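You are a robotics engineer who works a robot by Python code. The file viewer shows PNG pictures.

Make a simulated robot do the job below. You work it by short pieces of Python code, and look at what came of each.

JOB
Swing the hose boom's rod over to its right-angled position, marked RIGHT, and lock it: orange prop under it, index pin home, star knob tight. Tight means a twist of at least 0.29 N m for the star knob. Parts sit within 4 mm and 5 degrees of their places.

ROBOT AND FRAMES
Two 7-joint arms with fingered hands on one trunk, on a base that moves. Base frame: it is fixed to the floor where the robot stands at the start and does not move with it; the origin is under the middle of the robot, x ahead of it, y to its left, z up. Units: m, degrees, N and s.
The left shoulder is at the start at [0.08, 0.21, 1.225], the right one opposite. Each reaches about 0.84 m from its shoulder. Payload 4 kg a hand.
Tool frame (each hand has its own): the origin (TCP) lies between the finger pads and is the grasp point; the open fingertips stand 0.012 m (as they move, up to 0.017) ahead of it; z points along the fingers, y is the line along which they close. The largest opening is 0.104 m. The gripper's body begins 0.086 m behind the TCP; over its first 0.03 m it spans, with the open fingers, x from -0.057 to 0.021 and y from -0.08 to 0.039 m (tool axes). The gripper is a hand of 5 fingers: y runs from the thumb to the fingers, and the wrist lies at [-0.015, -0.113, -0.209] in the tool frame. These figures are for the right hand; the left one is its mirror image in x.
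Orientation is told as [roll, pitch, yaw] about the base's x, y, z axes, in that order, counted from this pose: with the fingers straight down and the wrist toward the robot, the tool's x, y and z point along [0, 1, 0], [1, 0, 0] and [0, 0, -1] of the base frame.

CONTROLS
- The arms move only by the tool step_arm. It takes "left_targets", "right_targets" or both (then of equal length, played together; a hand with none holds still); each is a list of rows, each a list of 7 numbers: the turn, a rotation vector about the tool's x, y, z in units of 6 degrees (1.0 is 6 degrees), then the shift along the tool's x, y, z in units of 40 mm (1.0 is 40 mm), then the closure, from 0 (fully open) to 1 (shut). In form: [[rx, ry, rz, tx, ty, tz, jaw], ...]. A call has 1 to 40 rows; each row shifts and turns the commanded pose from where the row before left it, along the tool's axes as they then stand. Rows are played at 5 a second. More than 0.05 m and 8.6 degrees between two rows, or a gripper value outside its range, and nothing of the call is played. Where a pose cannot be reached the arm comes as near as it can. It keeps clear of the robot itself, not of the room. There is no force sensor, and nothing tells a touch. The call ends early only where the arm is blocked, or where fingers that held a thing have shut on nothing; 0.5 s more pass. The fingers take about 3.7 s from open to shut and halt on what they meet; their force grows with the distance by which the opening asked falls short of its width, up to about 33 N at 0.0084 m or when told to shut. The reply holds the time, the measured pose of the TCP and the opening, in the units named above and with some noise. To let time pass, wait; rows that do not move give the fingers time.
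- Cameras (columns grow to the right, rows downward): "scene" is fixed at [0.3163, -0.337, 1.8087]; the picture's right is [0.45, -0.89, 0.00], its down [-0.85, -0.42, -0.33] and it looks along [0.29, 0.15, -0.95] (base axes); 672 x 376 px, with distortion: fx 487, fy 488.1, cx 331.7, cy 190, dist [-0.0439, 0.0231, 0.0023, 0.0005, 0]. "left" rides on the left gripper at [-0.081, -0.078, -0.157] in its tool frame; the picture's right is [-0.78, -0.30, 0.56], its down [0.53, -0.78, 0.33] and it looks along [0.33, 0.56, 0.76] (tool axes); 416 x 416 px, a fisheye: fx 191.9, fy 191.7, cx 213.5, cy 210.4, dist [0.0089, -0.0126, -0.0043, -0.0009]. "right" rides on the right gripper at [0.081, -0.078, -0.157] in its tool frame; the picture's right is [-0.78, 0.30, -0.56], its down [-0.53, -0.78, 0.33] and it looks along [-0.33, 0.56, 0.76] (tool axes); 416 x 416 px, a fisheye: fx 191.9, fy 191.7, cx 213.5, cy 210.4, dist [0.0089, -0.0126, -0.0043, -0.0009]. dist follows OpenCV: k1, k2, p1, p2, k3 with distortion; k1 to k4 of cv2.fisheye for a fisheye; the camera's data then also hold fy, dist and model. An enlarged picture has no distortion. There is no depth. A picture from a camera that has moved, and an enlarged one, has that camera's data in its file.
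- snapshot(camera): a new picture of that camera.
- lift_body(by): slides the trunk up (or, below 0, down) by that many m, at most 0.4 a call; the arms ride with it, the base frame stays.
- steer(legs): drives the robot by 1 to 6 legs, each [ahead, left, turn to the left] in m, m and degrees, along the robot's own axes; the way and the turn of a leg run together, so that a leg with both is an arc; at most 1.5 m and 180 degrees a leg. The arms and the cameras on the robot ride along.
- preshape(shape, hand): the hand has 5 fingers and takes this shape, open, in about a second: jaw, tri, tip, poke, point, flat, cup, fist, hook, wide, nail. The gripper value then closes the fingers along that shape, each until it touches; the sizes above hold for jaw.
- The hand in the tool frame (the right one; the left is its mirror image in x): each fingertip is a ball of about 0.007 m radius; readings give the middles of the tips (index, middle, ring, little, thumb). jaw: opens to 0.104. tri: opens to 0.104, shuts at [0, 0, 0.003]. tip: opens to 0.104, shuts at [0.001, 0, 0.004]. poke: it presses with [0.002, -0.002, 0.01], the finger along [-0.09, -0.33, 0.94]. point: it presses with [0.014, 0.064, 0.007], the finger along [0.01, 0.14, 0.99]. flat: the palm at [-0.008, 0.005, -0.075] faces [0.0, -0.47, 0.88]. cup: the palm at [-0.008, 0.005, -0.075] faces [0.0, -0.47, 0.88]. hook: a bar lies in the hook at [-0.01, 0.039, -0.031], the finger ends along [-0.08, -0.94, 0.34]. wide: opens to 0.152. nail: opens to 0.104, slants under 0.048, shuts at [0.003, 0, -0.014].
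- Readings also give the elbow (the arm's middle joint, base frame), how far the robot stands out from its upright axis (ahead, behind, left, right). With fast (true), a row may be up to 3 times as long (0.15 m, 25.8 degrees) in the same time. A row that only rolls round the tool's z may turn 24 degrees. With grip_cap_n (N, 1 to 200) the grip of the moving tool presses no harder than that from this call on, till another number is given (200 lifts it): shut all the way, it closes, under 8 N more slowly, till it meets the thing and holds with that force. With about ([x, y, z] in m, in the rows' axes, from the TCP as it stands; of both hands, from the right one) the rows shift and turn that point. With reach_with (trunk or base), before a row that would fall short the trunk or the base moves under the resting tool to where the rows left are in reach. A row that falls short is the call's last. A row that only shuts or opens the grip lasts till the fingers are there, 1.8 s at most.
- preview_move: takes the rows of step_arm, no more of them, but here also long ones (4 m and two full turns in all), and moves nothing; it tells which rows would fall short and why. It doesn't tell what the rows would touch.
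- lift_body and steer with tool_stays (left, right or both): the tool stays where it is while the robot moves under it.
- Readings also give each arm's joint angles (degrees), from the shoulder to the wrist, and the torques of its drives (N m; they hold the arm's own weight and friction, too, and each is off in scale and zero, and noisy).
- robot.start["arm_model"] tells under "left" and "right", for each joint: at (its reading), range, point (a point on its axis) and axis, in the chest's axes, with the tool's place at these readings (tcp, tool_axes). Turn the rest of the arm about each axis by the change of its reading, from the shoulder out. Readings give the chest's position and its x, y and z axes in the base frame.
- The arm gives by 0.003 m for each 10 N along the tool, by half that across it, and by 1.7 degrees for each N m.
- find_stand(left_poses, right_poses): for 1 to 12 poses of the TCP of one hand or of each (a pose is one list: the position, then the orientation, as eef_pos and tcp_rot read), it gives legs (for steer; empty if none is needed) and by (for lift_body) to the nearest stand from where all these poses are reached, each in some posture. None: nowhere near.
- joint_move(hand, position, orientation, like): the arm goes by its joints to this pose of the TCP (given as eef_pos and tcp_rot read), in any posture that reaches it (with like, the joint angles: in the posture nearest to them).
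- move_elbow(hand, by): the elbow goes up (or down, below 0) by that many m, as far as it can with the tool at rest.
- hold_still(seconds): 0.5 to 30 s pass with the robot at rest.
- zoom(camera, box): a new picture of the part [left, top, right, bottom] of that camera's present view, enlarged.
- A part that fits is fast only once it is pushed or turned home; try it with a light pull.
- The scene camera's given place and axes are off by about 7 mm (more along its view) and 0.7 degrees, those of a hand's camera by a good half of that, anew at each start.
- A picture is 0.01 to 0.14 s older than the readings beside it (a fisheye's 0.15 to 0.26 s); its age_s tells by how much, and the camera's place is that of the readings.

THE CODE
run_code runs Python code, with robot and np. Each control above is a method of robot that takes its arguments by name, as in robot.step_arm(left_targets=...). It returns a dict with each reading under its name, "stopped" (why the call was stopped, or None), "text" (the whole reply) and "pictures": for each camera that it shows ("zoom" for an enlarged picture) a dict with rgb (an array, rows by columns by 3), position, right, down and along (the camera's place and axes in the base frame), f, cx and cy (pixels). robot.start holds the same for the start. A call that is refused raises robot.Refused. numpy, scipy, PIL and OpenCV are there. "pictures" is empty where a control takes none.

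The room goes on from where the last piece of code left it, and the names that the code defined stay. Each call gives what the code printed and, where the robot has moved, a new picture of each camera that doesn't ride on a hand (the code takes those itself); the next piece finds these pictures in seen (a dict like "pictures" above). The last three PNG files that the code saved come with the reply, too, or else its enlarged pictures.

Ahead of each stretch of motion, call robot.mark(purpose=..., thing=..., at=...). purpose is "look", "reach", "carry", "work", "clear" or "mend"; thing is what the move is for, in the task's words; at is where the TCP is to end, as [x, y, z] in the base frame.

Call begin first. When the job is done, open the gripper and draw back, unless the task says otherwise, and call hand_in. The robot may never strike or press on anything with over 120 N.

Request:
begin()

```text
The code runs in /workdir/runs/start0.
t: 0.0
left_eef_pos: [0.5915, 0.0122, 1.1748]
left_tcp_rot: [0.1, 0.0, 0.0]
left_width: 0.1036
left_shape: jaw
left_fingertips: [[-0.0061, 0.0582, 0.0026], [0.0112, 0.059, 0.005], [0.0276, 0.0597, -0.0004], [0.043, 0.0573, -0.0198], [0.0001, -0.0588, 0.0016]]
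left_joint angles: [-26.3, 74.4, 3.0, 71.7, -18.6, -110.3, 12.5]
left_joint torques: [-0.15, 15.19, 0.39, 3.09, -0.1, 0.85, 0.0]
left_elbow: [0.3331, 0.0837, 1.1239]
right_eef_pos: [0.4126, -0.436, 1.1053]
right_tcp_rot: [0.1, 0.1, 0.0]
right_width: 0.1036
right_shape: jaw
right_fingertips: [[0.0058, 0.0584, 0.0033], [-0.0108, 0.058, 0.0043], [-0.0274, 0.0589, 0.0008], [-0.0436, 0.057, -0.0192], [-0.0003, -0.0591, 0.0024]]
right_joint angles: [66.7, 56.7, -23.0, 104.7, 52.8, -115.4, -6.7]
right_joint torques: [-0.42, 12.22, 2.32, 2.61, 0.32, 0.77, 0.06]
right_elbow: [0.1683, -0.4329, 1.0446]
trunk travel left (down, up): [-0.6, 0.24]
robot x, y, heading: [-0.0002, -0.0058, -0.0]
stands out: [0.668, 0.27, 0.295, 0.507]
chest position: [0.0017, -0.0019, 1.2243]
chest axes: [[1.0, 0.0, -0.0026], [0.0, 1.0, 0.0015], [0.0026, -0.0015, 1.0]]
at 0 s; pictures: scene
```

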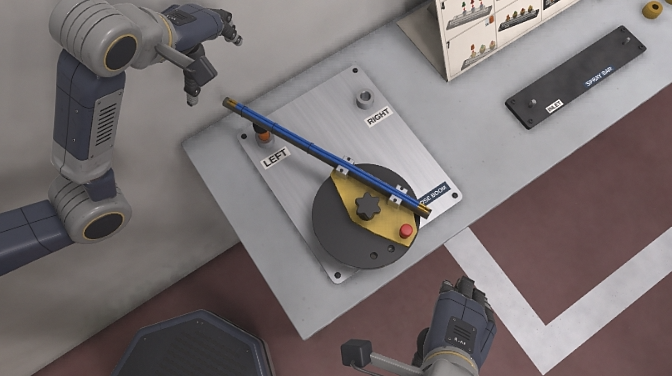

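```python
from PIL import Image
import cv2, json
print(robot.start.keys())
print(robot.start["arm_model"])
p=robot.start['pictures']['scene']
print({k:v for k,v in p.items() if k!='rgb'})
z1=robot.zoom(camera='scene',box=[200,50,480,300])
z2=robot.zoom(camera='scene',box=[300,140,440,280])
z3=robot.zoom(camera='scene',box=[210,80,310,180])
for z in (z1,z2,z3):
    print({k:(v if k!='rgb' else v.shape) for k,v in z['pictures']['zoom'].items()})
```

```text
dict_keys(['stopped', 'text', 't', 'left_eef_pos', 'left_tcp_rot', 'left_width', 'left_shape', 'left_fingertips', 'left_joint angles', 'left_joint torques', 'left_elbow', 'right_eef_pos', 'right_tcp_rot', 'right_width', 'right_shape', 'right_fingertips', 'right_joint angles', 'right_joint torques', 'right_elbow', 'trunk travel left (down, up)', 'robot x, y, heading', 'stands out', 'chest position', 'chest axes', 'pictures', 'arm_model'])
{'left': {'at': [-26.35, 74.4, 2.99, 71.7, -18.61, -110.29, 12.52], 'range': [[-107.0, 107.0], [-66.0, 124.0], [-147.0, 147.0], [2.0, 147.0], [-164.0, 164.0], [-115.0, 115.0], [-172.0, 172.0]], 'point': [[0.0766, 0.212, 0.07], [0.0768, 0.2119, 0.0], [0.1545, 0.1734, -0.024], [0.3307, 0.085, -0.0991], [0.3658, 0.0733, -0.0082], [0.4717, 0.0321, 0.1612], [0.514, 0.032, 0.1054]], 'axis': [[-0.0026, 0.0015, 1.0], [-0.4438, -0.8961, 0.0002], [-0.8638, 0.4279, 0.266], [-0.4308, -0.9011, 0.0505], [-0.5192, 0.2017, -0.8305], [-0.1727, -0.9765, -0.1292], [-0.605, 0.0016, 0.7962]], 'slides': [False, False, False, False, False, False, False], 'tcp': [0.586, 0.0167, -0.0476], 'tool_axes': [[0.0001, 1.0, -0.002], [1.0, -0.0001, 0.004], [0.004, -0.002, -1.0]]}, 'right': {'at': [66.7, 56.7, -23.02, 104.71, 52.75, -115.42, -6.67], 'range': [[-107.0, 107.0], [-66.0, 124.0], [-147.0, 147.0], [2.0, 147.0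], [-164.0, 164.0], [-115.0, 115.0], [-172.0, 172.0]], 'point': [[0.0766, -0.208, 0.0706], [0.0768, -0.2081, 0.0006], [0.1066, -0.2773, -0.0486], [0.1652, -0.4325, -0.1789], [0.1996, -0.426, -0.0873], [0.2923, -0.447, 0.0932], [0.3347, -0.4471, 0.0375]], 'axis': [[0.0026, -0.0015, -1.0], [-0.9184, -0.3955, -0.0018], [0.332, -0.7685, -0.547], [-0.7613, -0.5607, 0.3256], [0.4544, -0.1031, 0.8848], [-0.0926, -0.9934, -0.0682], [0.6051, -0.0017, -0.7962]], 'slides': [False, False, False, False, False, False, False], 'tcp': [0.4066, -0.4324, -0.1156], 'tool_axes': [[0.0001, 1.0, -0.0021], [1.0, -0.0001, 0.0041], [0.0041, -0.0021, -1.0]]}}
{'position': array([ 0.3163, -0.337 ,  1.8087]), 'right': array([ 0.4468, -0.8946,  0.    ]), 'down': array([-0.8456, -0.4224, -0.3264]), 'along': array([ 0.292 ,  0.1458, -0.9452]), 'f': 487.0, 'cx': 331.7, 'cy': 190.0, 'fy': 488.1, 'dist': array([-0.0439,  0.0231,  0.0023,  0.0005,  0.    ]), 'model': 'radial', 'age_s': 0.044}
{'position': array([ 0.3163, -0.337 ,  1.8087]), 'right': array([ 0.4468, -0.8946,  0.    ]), 'down': array([-0.8456, -0.4224, -0.3264]), 'along': array([ 0.292 ,  0.1458, -0.9452]), 'f': 732.6, 'cx': 323.3, 'cy': 212.0, 'age_s': 0.044, 'rgb': (378, 672, 3)}
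{'position': array([ 0.3163, -0.337 ,  1.8087]), 'right': array([ 0.4468, -0.8946,  0.    ]), 'down': array([-0.8456, -0.4224, -0.3264]), 'along': array([ 0.292 ,  0.1458, -0.9452]), 'f': 1313.0, 'cx': 232.4, 'cy': 135.0, 'age_s': 0.044, 'rgb': (378, 672, 3)}
{'position': array([ 0.3163, -0.337 ,  1.8087]), 'right': array([ 0.4468, -0.8946,  0.    ]), 'down': array([-0.8456, -0.4224, -0.3264]), 'along': array([ 0.292 ,  0.1458, -0.9452]), 'f': 1829.0, 'cx': 606.5, 'cy': 415.1, 'age_s': 0.044, 'rgb': (378, 672, 3)}
at 0 s; pictures: 002_zoom.png, 003_zoom.png, 004_zoom.png
```

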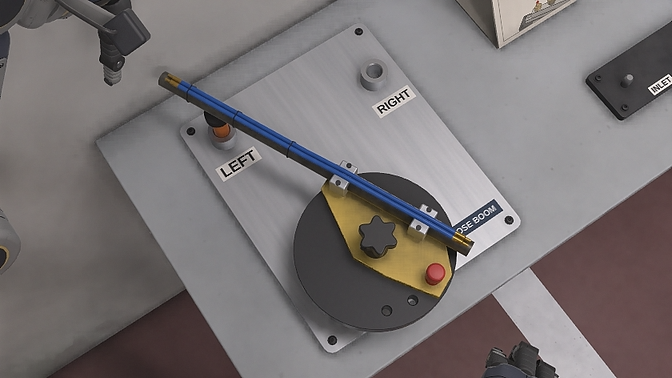

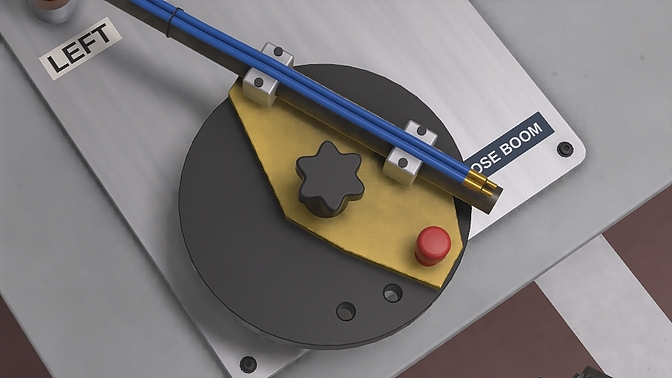

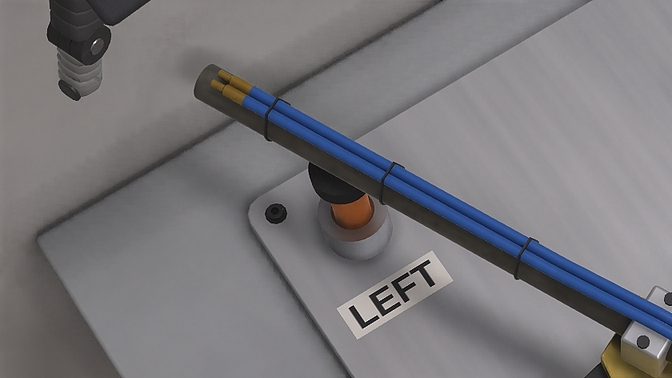

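```python
def save(img,name,scale=1):
    im=Image.fromarray(np.asarray(img).astype(np.uint8))
    if scale!=1: im=im.resize((int(im.width*scale),int(im.height*scale)),Image.LANCZOS)
    im.save(name)
L0=robot.snapshot(camera='left'); R0=robot.snapshot(camera='right')
print({k:v for k,v in L0['pictures']['left'].items() if k!='rgb'})
print({k:v for k,v in R0['pictures']['right'].items() if k!='rgb'})
save(L0['pictures']['left']['rgb'],'l0.png',2); save(R0['pictures']['right']['rgb'],'r0.png',2)
z=robot.zoom(camera='scene',box=[420,0,672,140]); save(z['pictures']['zoom']['rgb'],'z.png',1.5)
```

```text
{'position': array([ 0.5128, -0.0689,  1.3313]), 'right': array([-0.2964, -0.7756, -0.5573]), 'down': array([-0.7762,  0.5356, -0.3325]), 'along': array([ 0.5564,  0.3341, -0.7608]), 'f': 191.9, 'cx': 213.5, 'cy': 210.4, 'fy': 191.7, 'dist': array([ 0.0089, -0.0126, -0.0043, -0.0009]), 'model': 'fisheye', 'age_s': 0.192}
{'position': array([ 0.3341, -0.3546,  1.2639]), 'right': array([ 0.2969, -0.7768,  0.5553]), 'down': array([-0.7773, -0.5345, -0.3321]), 'along': array([ 0.5547, -0.3331, -0.7624]), 'f': 191.9, 'cx': 213.5, 'cy': 210.4, 'fy': 191.7, 'dist': array([ 0.0089, -0.0126, -0.0043, -0.0009]), 'model': 'fisheye', 'age_s': 0.226}
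at 0 s; pictures: l0.png, r0.png, z.png
```

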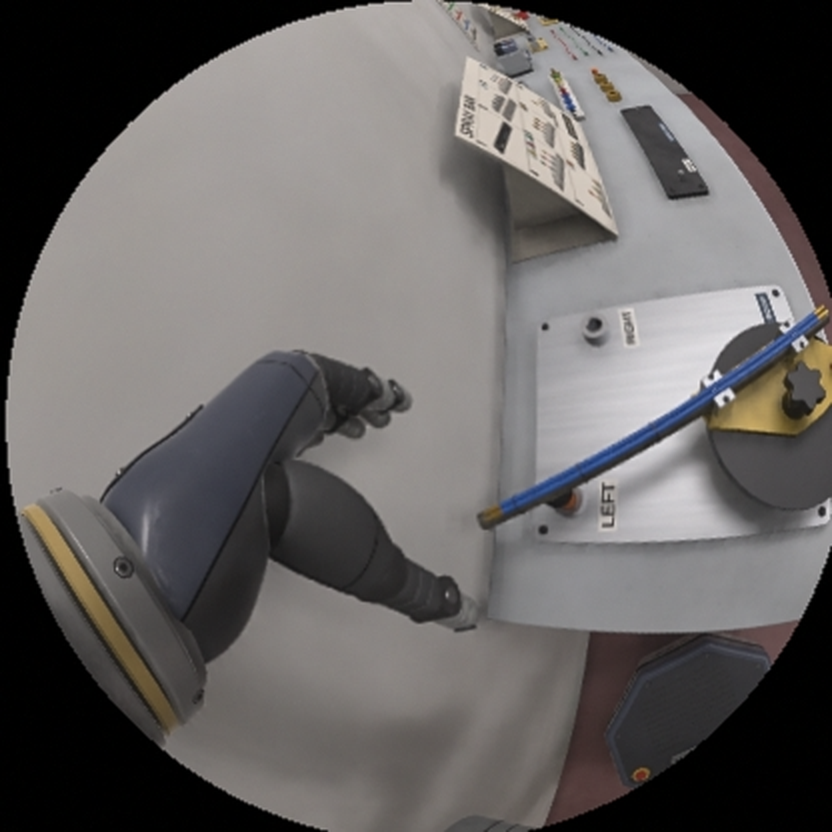

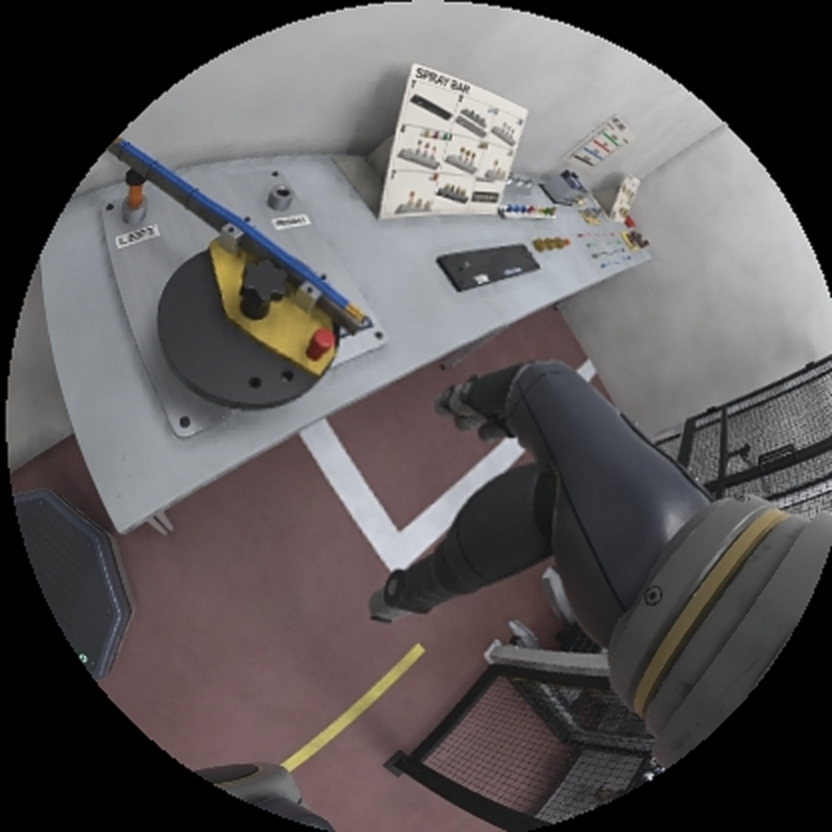

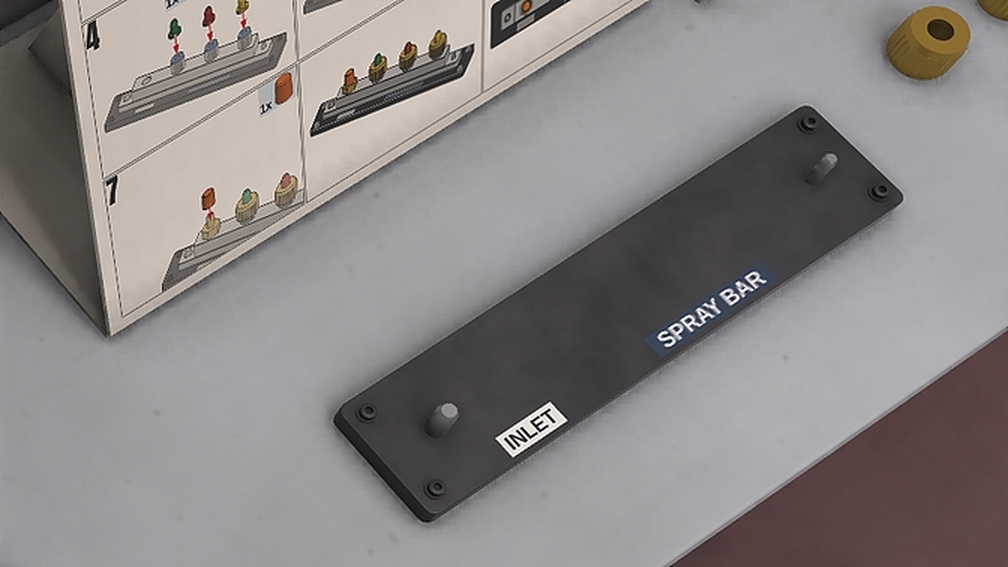

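```python
def Z(cam,box):
    return robot.zoom(camera=cam,box=list(box))['pictures']['zoom']
zr1=Z('right',[70,105,200,225]); zr2=Z('right',[40,60,110,130]); zl1=Z('left',[230,200,320,290])
for z in (zr1,zr2,zl1): print({k:(v if k!='rgb' else v.shape) for k,v in z.items()})
save(zr1['rgb'],'a.png',2);save(zr2['rgb'],'b.png',2);save(zl1['rgb'],'c.png',2)
```

```text
{'position': array([ 0.3341, -0.3546,  1.2639]), 'right': array([ 0.2969, -0.7768,  0.5553]), 'down': array([-0.7773, -0.5345, -0.3321]), 'along': array([ 0.5547, -0.3331, -0.7624]), 'f': 409.2, 'cx': 444.6, 'cy': 351.9, 'age_s': 0.226, 'rgb': (416, 416, 3)}
{'position': array([ 0.3341, -0.3546,  1.2639]), 'right': array([ 0.2969, -0.7768,  0.5553]), 'down': array([-0.7773, -0.5345, -0.3321]), 'along': array([ 0.5547, -0.3331, -0.7624]), 'f': 252.9, 'cx': 542.1, 'cy': 542.1, 'age_s': 0.226, 'rgb': (416, 416, 3)}
{'position': array([ 0.5128, -0.0689,  1.3313]), 'right': array([-0.2964, -0.7756, -0.5573]), 'down': array([-0.7762,  0.5356, -0.3325]), 'along': array([ 0.5564,  0.3341, -0.7608]), 'f': 720.1, 'cx': -62.4, 'cy': 50.5, 'age_s': 0.192, 'rgb': (416, 416, 3)}
at 0 s; pictures: a.png, b.png, c.png
```

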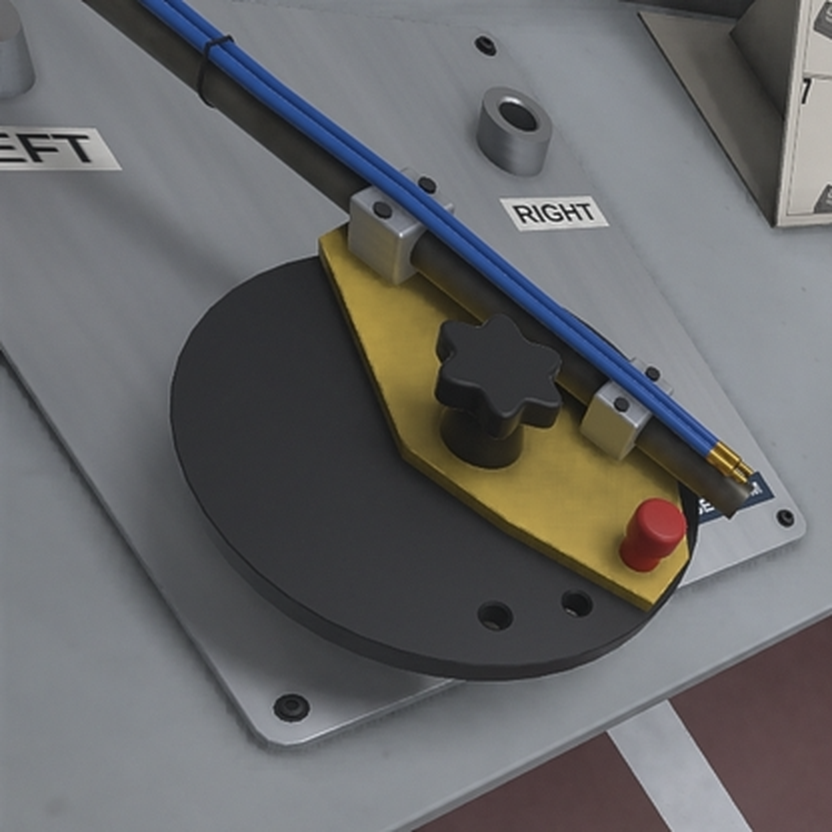

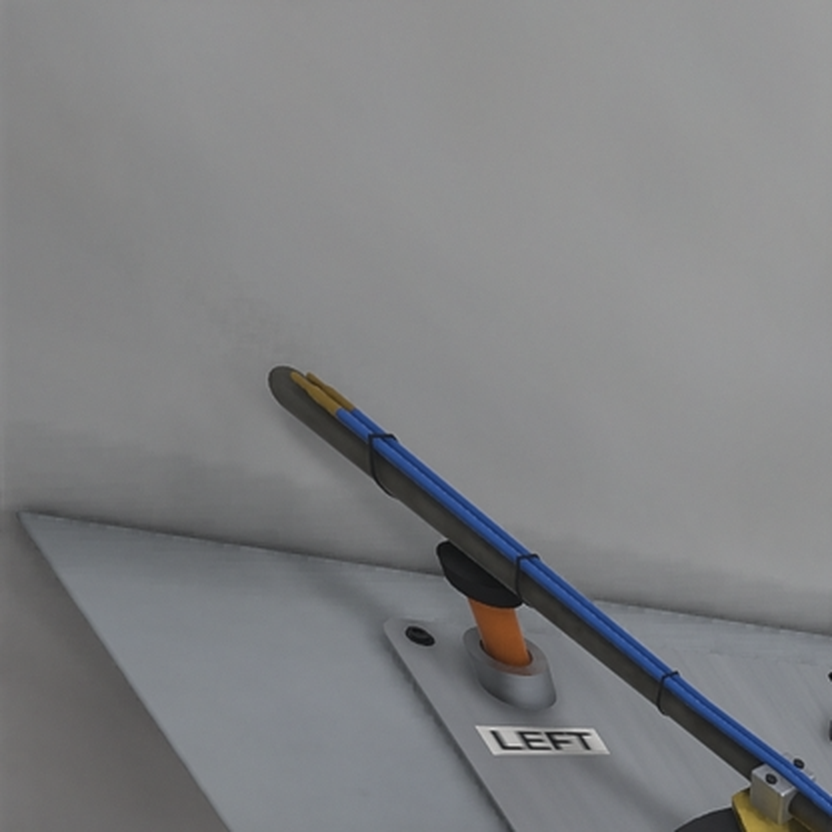

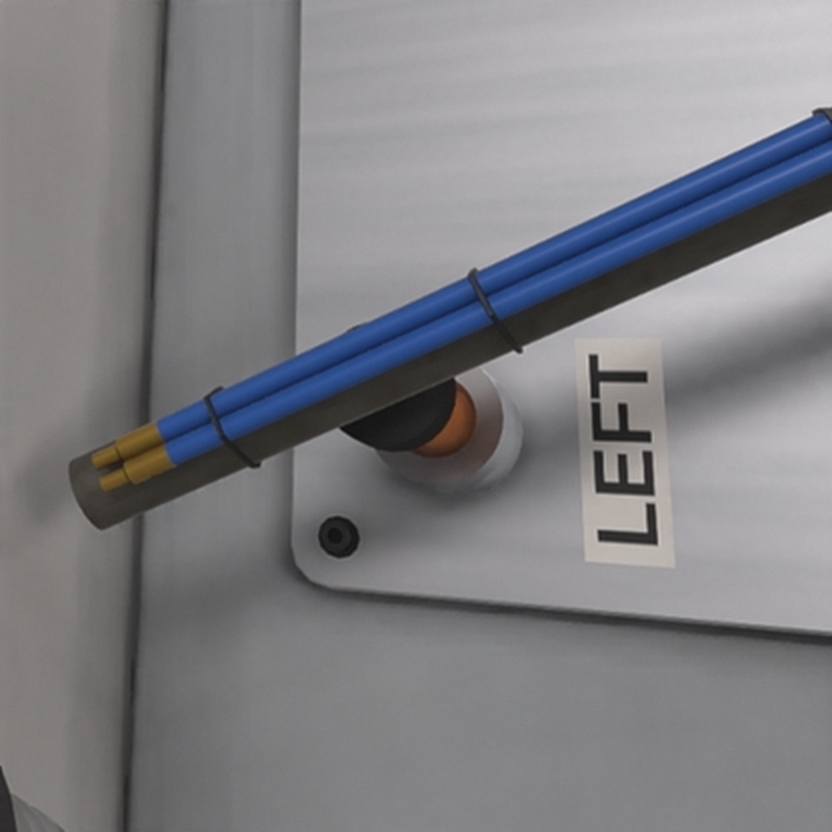

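```python
def ray(p,u,v):
    x=(u-p['cx'])/p['f']; y=(v-p['cy'])/p.get('fy',p['f'])
    m=p.get('model')
    if m=='radial':
        K=np.array([[p['f'],0,p['cx']],[0,p['fy'],p['cy']],[0,0,1]])
        x,y=cv2.undistortPoints(np.array([[[u,v]]],float),K,np.array(p['dist']))[0,0]
    elif m=='fisheye':
        K=np.array([[p['f'],0,p['cx']],[0,p['fy'],p['cy']],[0,0,1]])
        x,y=cv2.fisheye.undistortPoints(np.array([[[u,v]]],float),K,np.array(p['dist']))[0,0]
    d=np.array(p['right'])*x+np.array(p['down'])*y+np.array(p['along'])
    return np.array(p['position'],float),d/np.linalg.norm(d)
def proj(p,P):
    d=np.array(P,float)-p['position']
    c=np.array([d@p['right'],d@p['down'],d@p['along']])
    m=p.get('model')
    K=np.array([[p['f'],0,p['cx']],[0,p.get('fy',p['f']),p['cy']],[0,0,1]])
    if m=='radial':
        return cv2.projectPoints(c.reshape(1,1,3),np.zeros(3),np.zeros(3),K,np.array(p['dist']))[0][0,0]
    if m=='fisheye':
        return cv2.fisheye.projectPoints(c.reshape(1,1,3),np.zeros(3),np.zeros(3),K,np.array(p['dist']))[0][0,0]
    return np.array([p['cx']+p['f']*c[0]/c[2],p['cy']+p['f']*c[1]/c[2]])
def tri(rays):
    A=np.zeros((3,3));b=np.zeros(3)
    for o,d in rays:
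        M=np.eye(3)-np.outer(d,d);A+=M;b+=M@o
    P=np.linalg.solve(A,b)
    return P,[round(float(np.linalg.norm(np.cross(P-o,d)))*1000,1) for o,d in rays]
def onz(p,u,v,z):
    o,d=ray(p,u,v); return o+d*(z-o[2])/d[2]
zs1=Z('scene',[320,175,432,238])
zs2=Z('scene',[320,220,432,283])
zl2=Z('left',[340,140,416,216])
save(zs1['rgb'],'a.png',2);save(zs2['rgb'],'b.png',2);save(zl2['rgb'],'c.png',2)
```

```text
at 0 s; pictures: a.png, b.png, c.png
```

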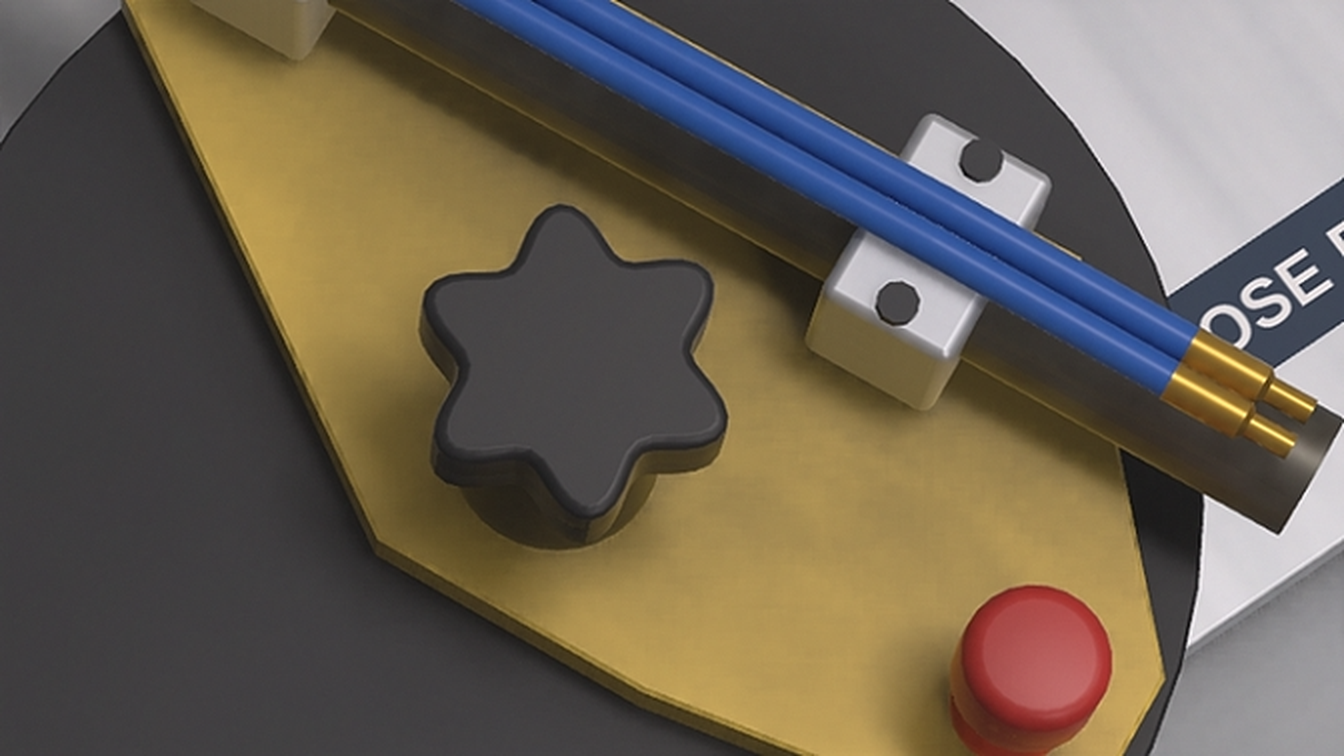

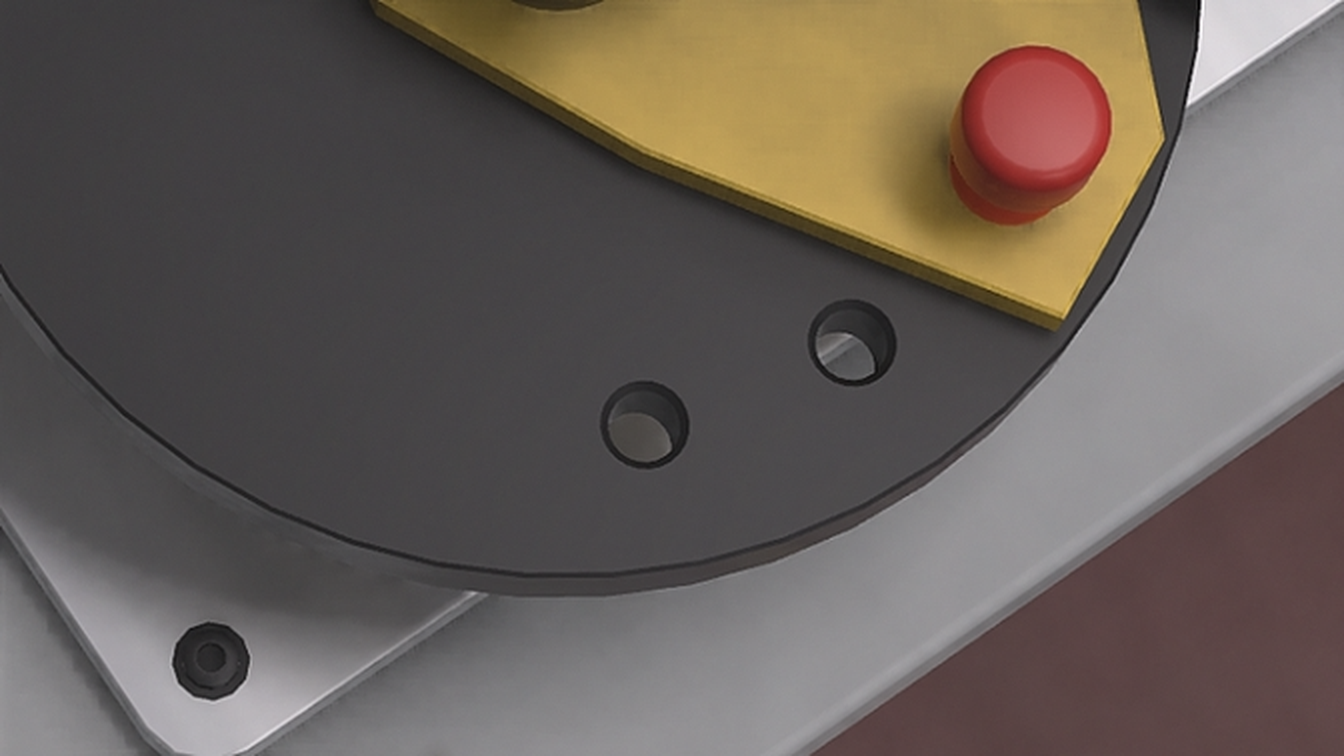

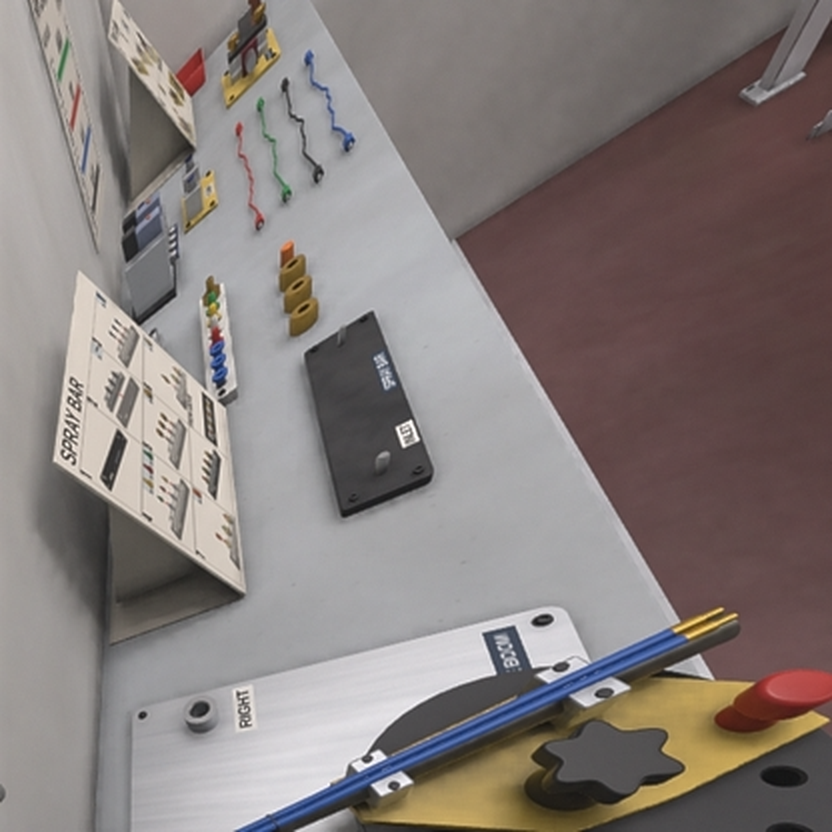

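```python
def r2(p,U,V,s=2): return ray(p,(U+.5)/s-.5,(V+.5)/s-.5)
S1=z1['pictures']['zoom'];S2=z2['pictures']['zoom'];S3=z3['pictures']['zoom']
obs={
'scrNL':[(zr1,290,706,2),(zs2,211,658,2)],
'scrNR':[(zr1,785,516,2),(S2,565,149,1),(zl2,542,620,2)],
'scrFR':[(zr1,485,44,2),(S1,359,31.5,1),(zl2,142,715,2)],
'scrFL':[(zr2,419,634,2),(S3,275.5,212.5,1),(zl1,337,536,2)],
'holeR':[(zr1,495,615,2),(zs2,644,424,2)],
'holeM':[(zr1,576,603,2),(zs2,852,342,2),(zl2,783,776,2)],
'knob':[(zr1,499,366,2),(zs1,575,360,2),(zl2,612,757,2)],
'pin':[(zr1,660,519,2),(zs2,1036,113,2),(zl2,797,688,2)],
'sockR':[(zr1,517,113,2),(S1,374,70,1),(zl2,200,710,2)],
'c1':[(zr1,382,208,2),(S2,258.5,82.5,1),(zl2,395,785,2)],
'c2':[(zr1,427,184,2),(S2,278.5,51,1),(zl2,368,759,2)],
'c3':[(zr1,621,403,2),(zs1,897,301,2),(zl2,604,693,2)],
'c4':[(zr1,652,372,2),(zs1,980,159,2),(zl2,562,667,2)],
}
PT={}
for k,o in obs.items():
    P,e=tri([r2(*a) for a in o]);PT[k]=P
    print(k,P.round(4),e)
```

```text
scrNL [ 0.4565 -0.2747  0.8495] [4.9, 4.9]
scrNR [ 0.7059 -0.4182  0.8608] [4.6, 7.0, 5.0]
scrFR [ 0.8893 -0.1018  0.8509] [5.7, 8.4, 4.5]
scrFL [0.6243 0.038  0.8605] [1.4, 11.2, 9.9]
holeR [ 0.5129 -0.3224  0.9083] [3.8, 3.8]
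holeM [ 0.5261 -0.3459  0.9339] [2.9, 8.5, 6.0]
knob [ 0.5638 -0.2771  0.9895] [3.7, 9.4, 6.2]
pin [ 0.5592 -0.3555  0.9742] [3.6, 8.5, 5.8]
sockR [ 0.8226 -0.1574  0.8782] [5.1, 8.3, 5.7]
c1 [ 0.6088 -0.2035  0.9704] [2.9, 8.7, 6.4]
c2 [ 0.6362 -0.2053  0.9689] [3.2, 9.0, 6.7]
c3 [ 0.6007 -0.3152  0.9716] [3.4, 8.3, 5.9]
c4 [ 0.6272 -0.3172  0.9714] [3.7, 8.1, 5.8]
at 0 s; pictures: none, as the robot has not moved
```

```python
from scipy.spatial.transform import Rotation as Rot
R0m=np.array([[0,1,0],[1,0,0],[0,0,-1.]]).T
def Rof(rpy): return Rot.from_euler('xyz',rpy,degrees=True).as_matrix()@R0m
def rpyof(R): return Rot.from_matrix(R@R0m.T).as_euler('xyz',degrees=True)
def tips(st,h): 
    return np.array(st[h+'_eef_pos'])+np.array(st[h+'_fingertips'])@Rof(st[h+'_tcp_rot']).T
def overlay(p,pts,name,s=2,col=(0,255,0),r=3):
    im=cv2.resize(np.ascontiguousarray(p['rgb']).astype(np.uint8),None,fx=s,fy=s,interpolation=cv2.INTER_CUBIC)
    for P in pts:
        u,v=(proj(p,P)+.5)*s-.5
        if abs(u)<1e4 and abs(v)<1e4: cv2.circle(im,(int(round(u)),int(round(v))),r,col,1)
    Image.fromarray(im).save(name)
st0=robot.start
zf1=Z('scene',[150,15,290,115]); zf2=Z('scene',[410,265,522,328]); zf3=Z('right',[170,170,290,320])
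overlay(zf1,tips(st0,'left'),'a.png'); overlay(zf2,tips(st0,'right'),'b.png'); overlay(zf3,tips(st0,'right'),'c.png')
sc=st0['pictures']['scene']
for uv in [(181,143),(305,340),(672,98),(398,20),(445,78)]:
    P=onz(sc,*uv,0.85);print(uv,P.round(3),P[:2]@[0.485,0.875])
print(L0['text'])
```

```text
(181, 143) [0.563 0.151 0.85 ] 0.40525622323530586
(305, 340) [ 0.323 -0.277  0.85 ] -0.0862333735079216
(672, 98) [ 1.156 -0.781  0.85 ] -0.12255898193890119
(398, 20) [ 1.067 -0.139  0.85 ] 0.39573570510385575
(445, 78) [ 0.969 -0.299  0.85 ] 0.2077990639730044
taken
at 0 s; pictures: a.png, b.png, c.png
```

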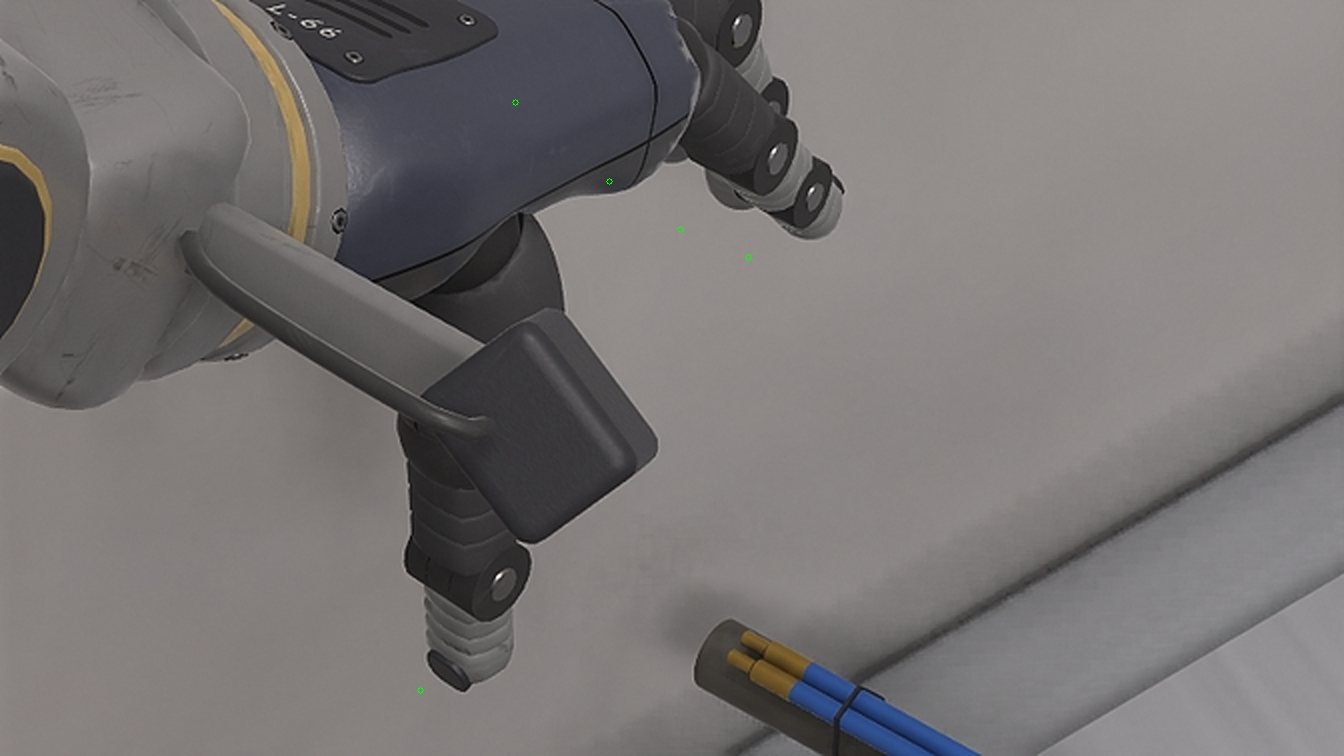

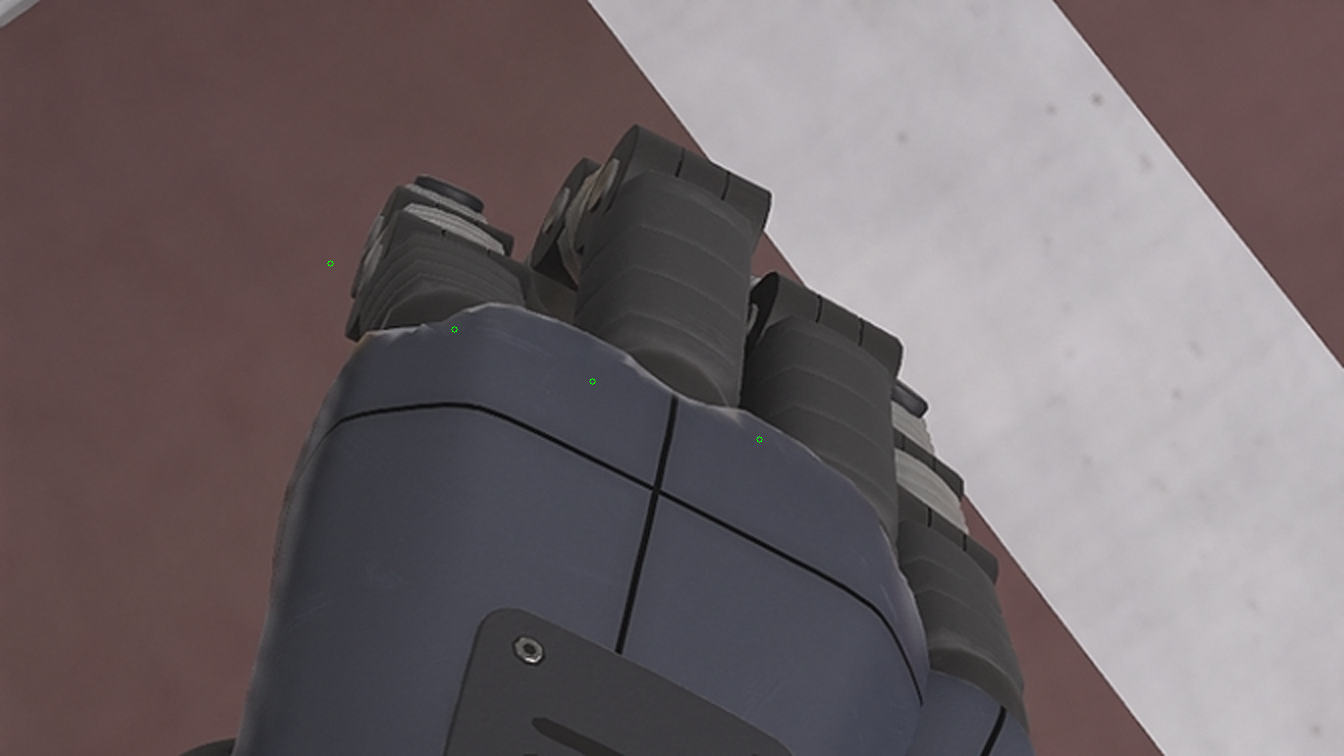

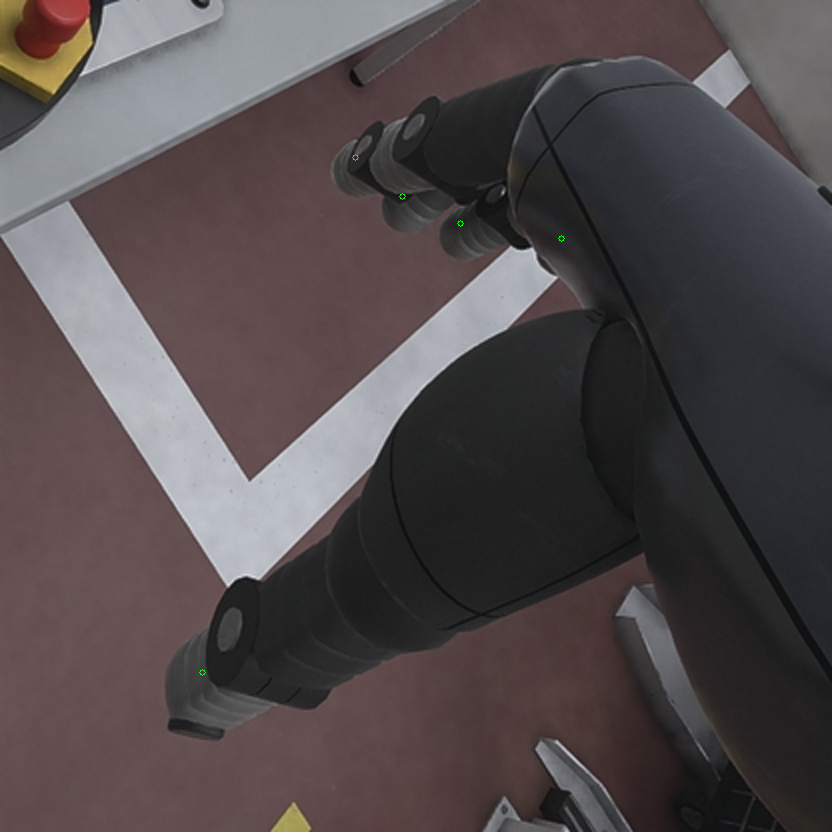

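```python
from scipy.optimize import least_squares
def camname(p):
    if 'cam' in p: return p['cam']
    raise KeyError
for p in (S1,S2,S3,zs1,zs2,zf1,zf2,sc): p['cam']='scene'
for p in (zr1,zr2,zf3): p['cam']='right'
for p in (zl1,zl2): p['cam']='left'
def Z(cam,box):
    p=robot.zoom(camera=cam,box=[int(round(b)) for b in box])['pictures']['zoom'];p['cam']=cam;return p
def SN(cam):
    p=robot.snapshot(camera=cam)['pictures'][cam];p['cam']=cam;return p
CAL={c:np.zeros(6) for c in('scene','left','right')}
def axes(p):
    A=np.array([p['right'],p['down'],p['along']],float).T
    u,_,vt=np.linalg.svd(A);return u@vt
def cor(p,cal=None):
    c=(cal or CAL)[p['cam']];A=axes(p)
    q=dict(p);q['position']=np.array(p['position'])+A@c[3:]
    B=A@Rot.from_rotvec(c[:3]).as_matrix()
    q['right'],q['down'],q['along']=B.T
    return q
known=[]  # (pic,U,V,s,P,sigma)
tl=tips(st0,'left');tr=tips(st0,'right')
known+=[(zf1,470,650,2,tl[4],.002),(zf1,808,208,2,tl[0],.002),(zf1,739,180,2,tl[1],.002),(zf2,425,225,2,tr[0],.004),
 (zf3,202,690,2,tr[4],.002),(zf3,355,172,2,tr[0],.0015),(zf3,405,210,2,tr[1],.0015),(zf3,462,238,2,tr[2],.0015)]
samez=[['scrNL','scrNR','scrFR','scrFL'],['holeR','holeM'],['c1','c2','c3','c4']]
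def BA(verbose=True):
    names=[k for k in obs if len(obs[k])>=2];cams=['scene','left','right']
    def pre(p,U,V,s):
        o,d=r2(p,U,V,s);A=axes(p);return (cams.index(p['cam']),o,A,A.T@d)
    O=[(i,)+pre(*a) for i,k in enumerate(names) for a in obs[k]]
    Kn=[pre(*a[:4])+(np.array(a[4]),a[5]) for a in known]
    x0=np.concatenate([np.concatenate([CAL[c] for c in cams])]+[tri([r2(cor(a[0]),*a[1:]) for a in obs[k]])[0] for k in names])
    def res(x):
        C=x[:18].reshape(3,6);P=x[18:].reshape(-1,3);Rs=[Rot.from_rotvec(c[:3]).as_matrix() for c in C];r=[]
        for i,ci,o,A,dc in O:
            v=Rs[ci].T@(A.T@(P[i]-o)-C[ci,3:]);L=np.linalg.norm(v)
            sig=0.0006 if ci==0 else np.hypot(0.0006,0.002*L)
            r+=list(np.cross(v,dc)/sig)
        for ci,o,A,dc,Pk,sg in Kn:
            v=Rs[ci].T@(A.T@(Pk-o)-C[ci,3:]);r+=list(np.cross(v,dc)/sg)
        for ci in range(3):
            k=1 if ci==0 else .55
            r+=list(C[ci,:3]/np.radians(.5*k))+list(C[ci,3:]/(np.array([.004,.004,.007])*k))
        for g in samez:
            zz=np.array([P[names.index(n),2] for n in g]);r+=list((zz-zz.mean())/.0005)
        return np.array(r)
    s=least_squares(res,x0,x_scale=.01,loss='soft_l1',f_scale=2)
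    cov=np.linalg.inv(s.jac.T@s.jac);sd=np.sqrt(np.diag(cov))
    for i,c in enumerate(cams):
        CAL[c]=s.x[6*i:6*i+6]
        if verbose: print(c,np.degrees(CAL[c][:3]).round(2),(CAL[c][3:]*1000).round(1))
    rr=np.linalg.norm(s.fun[:3*len(O)].reshape(-1,3),axis=1)
    for i,k in enumerate(names):
        PT[k]=s.x[18+3*i:21+3*i]
        if verbose: print(k,PT[k].round(4),'sd',(sd[18+3*i:21+3*i]*1000).round(1),'res',[round(float(rr[j]),1) for j,o in enumerate(O) if o[0]==i])
    if verbose: print('known',np.linalg.norm(s.fun[3*len(O):3*len(O)+3*len(Kn)].reshape(-1,3),axis=1).round(1))
BA()
zf4=Z('left',[130,170,260,320]); overlay(zf4,tl,'a.png')
zl3=Z('left',[255,135,330,200]); save(zl3['rgb'],'b.png',2)
zs3=Z('scene',[310,60,422,123]); save(zs3['rgb'],'c.png',2)
```

```text
scene [-0.02 -0.64 -0.56] [-3.   5.5  7.1]
left [ 0.04  0.17 -0.04] [ 1.7 -1.9  6.1]
right [ 0.14 -0.22 -0.07] [ 0.2 -2.8 -3.2]
scrNL [ 0.4474 -0.2709  0.8717] sd [1.8 1.2 5. ] res [0.2, 0.1]
scrNR [ 0.6972 -0.408   0.8717] sd [3.5 1.8 5. ] res [0.5, 0.5, 0.7]
scrFR [ 0.8666 -0.101   0.8717] sd [4.5 1.9 5. ] res [0.2, 0.5, 1.0]
scrFL [0.6162 0.0369 0.8716] sd [2.5 2.4 5. ] res [0.6, 0.2, 0.4]
holeR [ 0.4984 -0.3173  0.9381] sd [2.1 1.2 4.3] res [0.4, 0.2]
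holeM [ 0.5238 -0.3396  0.938 ] sd [2.2 1.3 4.3] res [0.1, 0.1, 0.1]
knob [ 0.5607 -0.2714  0.9939] sd [2.2 1.  3.7] res [0.9, 0.7, 0.5]
pin [ 0.5565 -0.3487  0.9785] sd [2.3 1.2 3.9] res [0.3, 0.3, 0.2]
sockR [ 0.8058 -0.1537  0.8951] sd [4.1 1.6 5.2] res [0.3, 0.5, 0.7]
c1 [ 0.6032 -0.1988  0.9775] sd [2.3 1.1 3.7] res [0.4, 0.3, 0.2]
c2 [ 0.6295 -0.2004  0.9775] sd [2.4 1.1 3.7] res [0.2, 0.3, 0.5]
c3 [ 0.5962 -0.3085  0.9775] sd [2.4 1.1 3.7] res [0.1, 0.0, 0.2]
c4 [ 0.622  -0.3101  0.9776] sd [2.6 1.1 3.7] res [0.2, 0.0, 0.2]
known [0.5 0.6 0.6 0.5 0.8 0.4 0.3 0.4]
at 0 s; pictures: a.png, b.png, c.png
```

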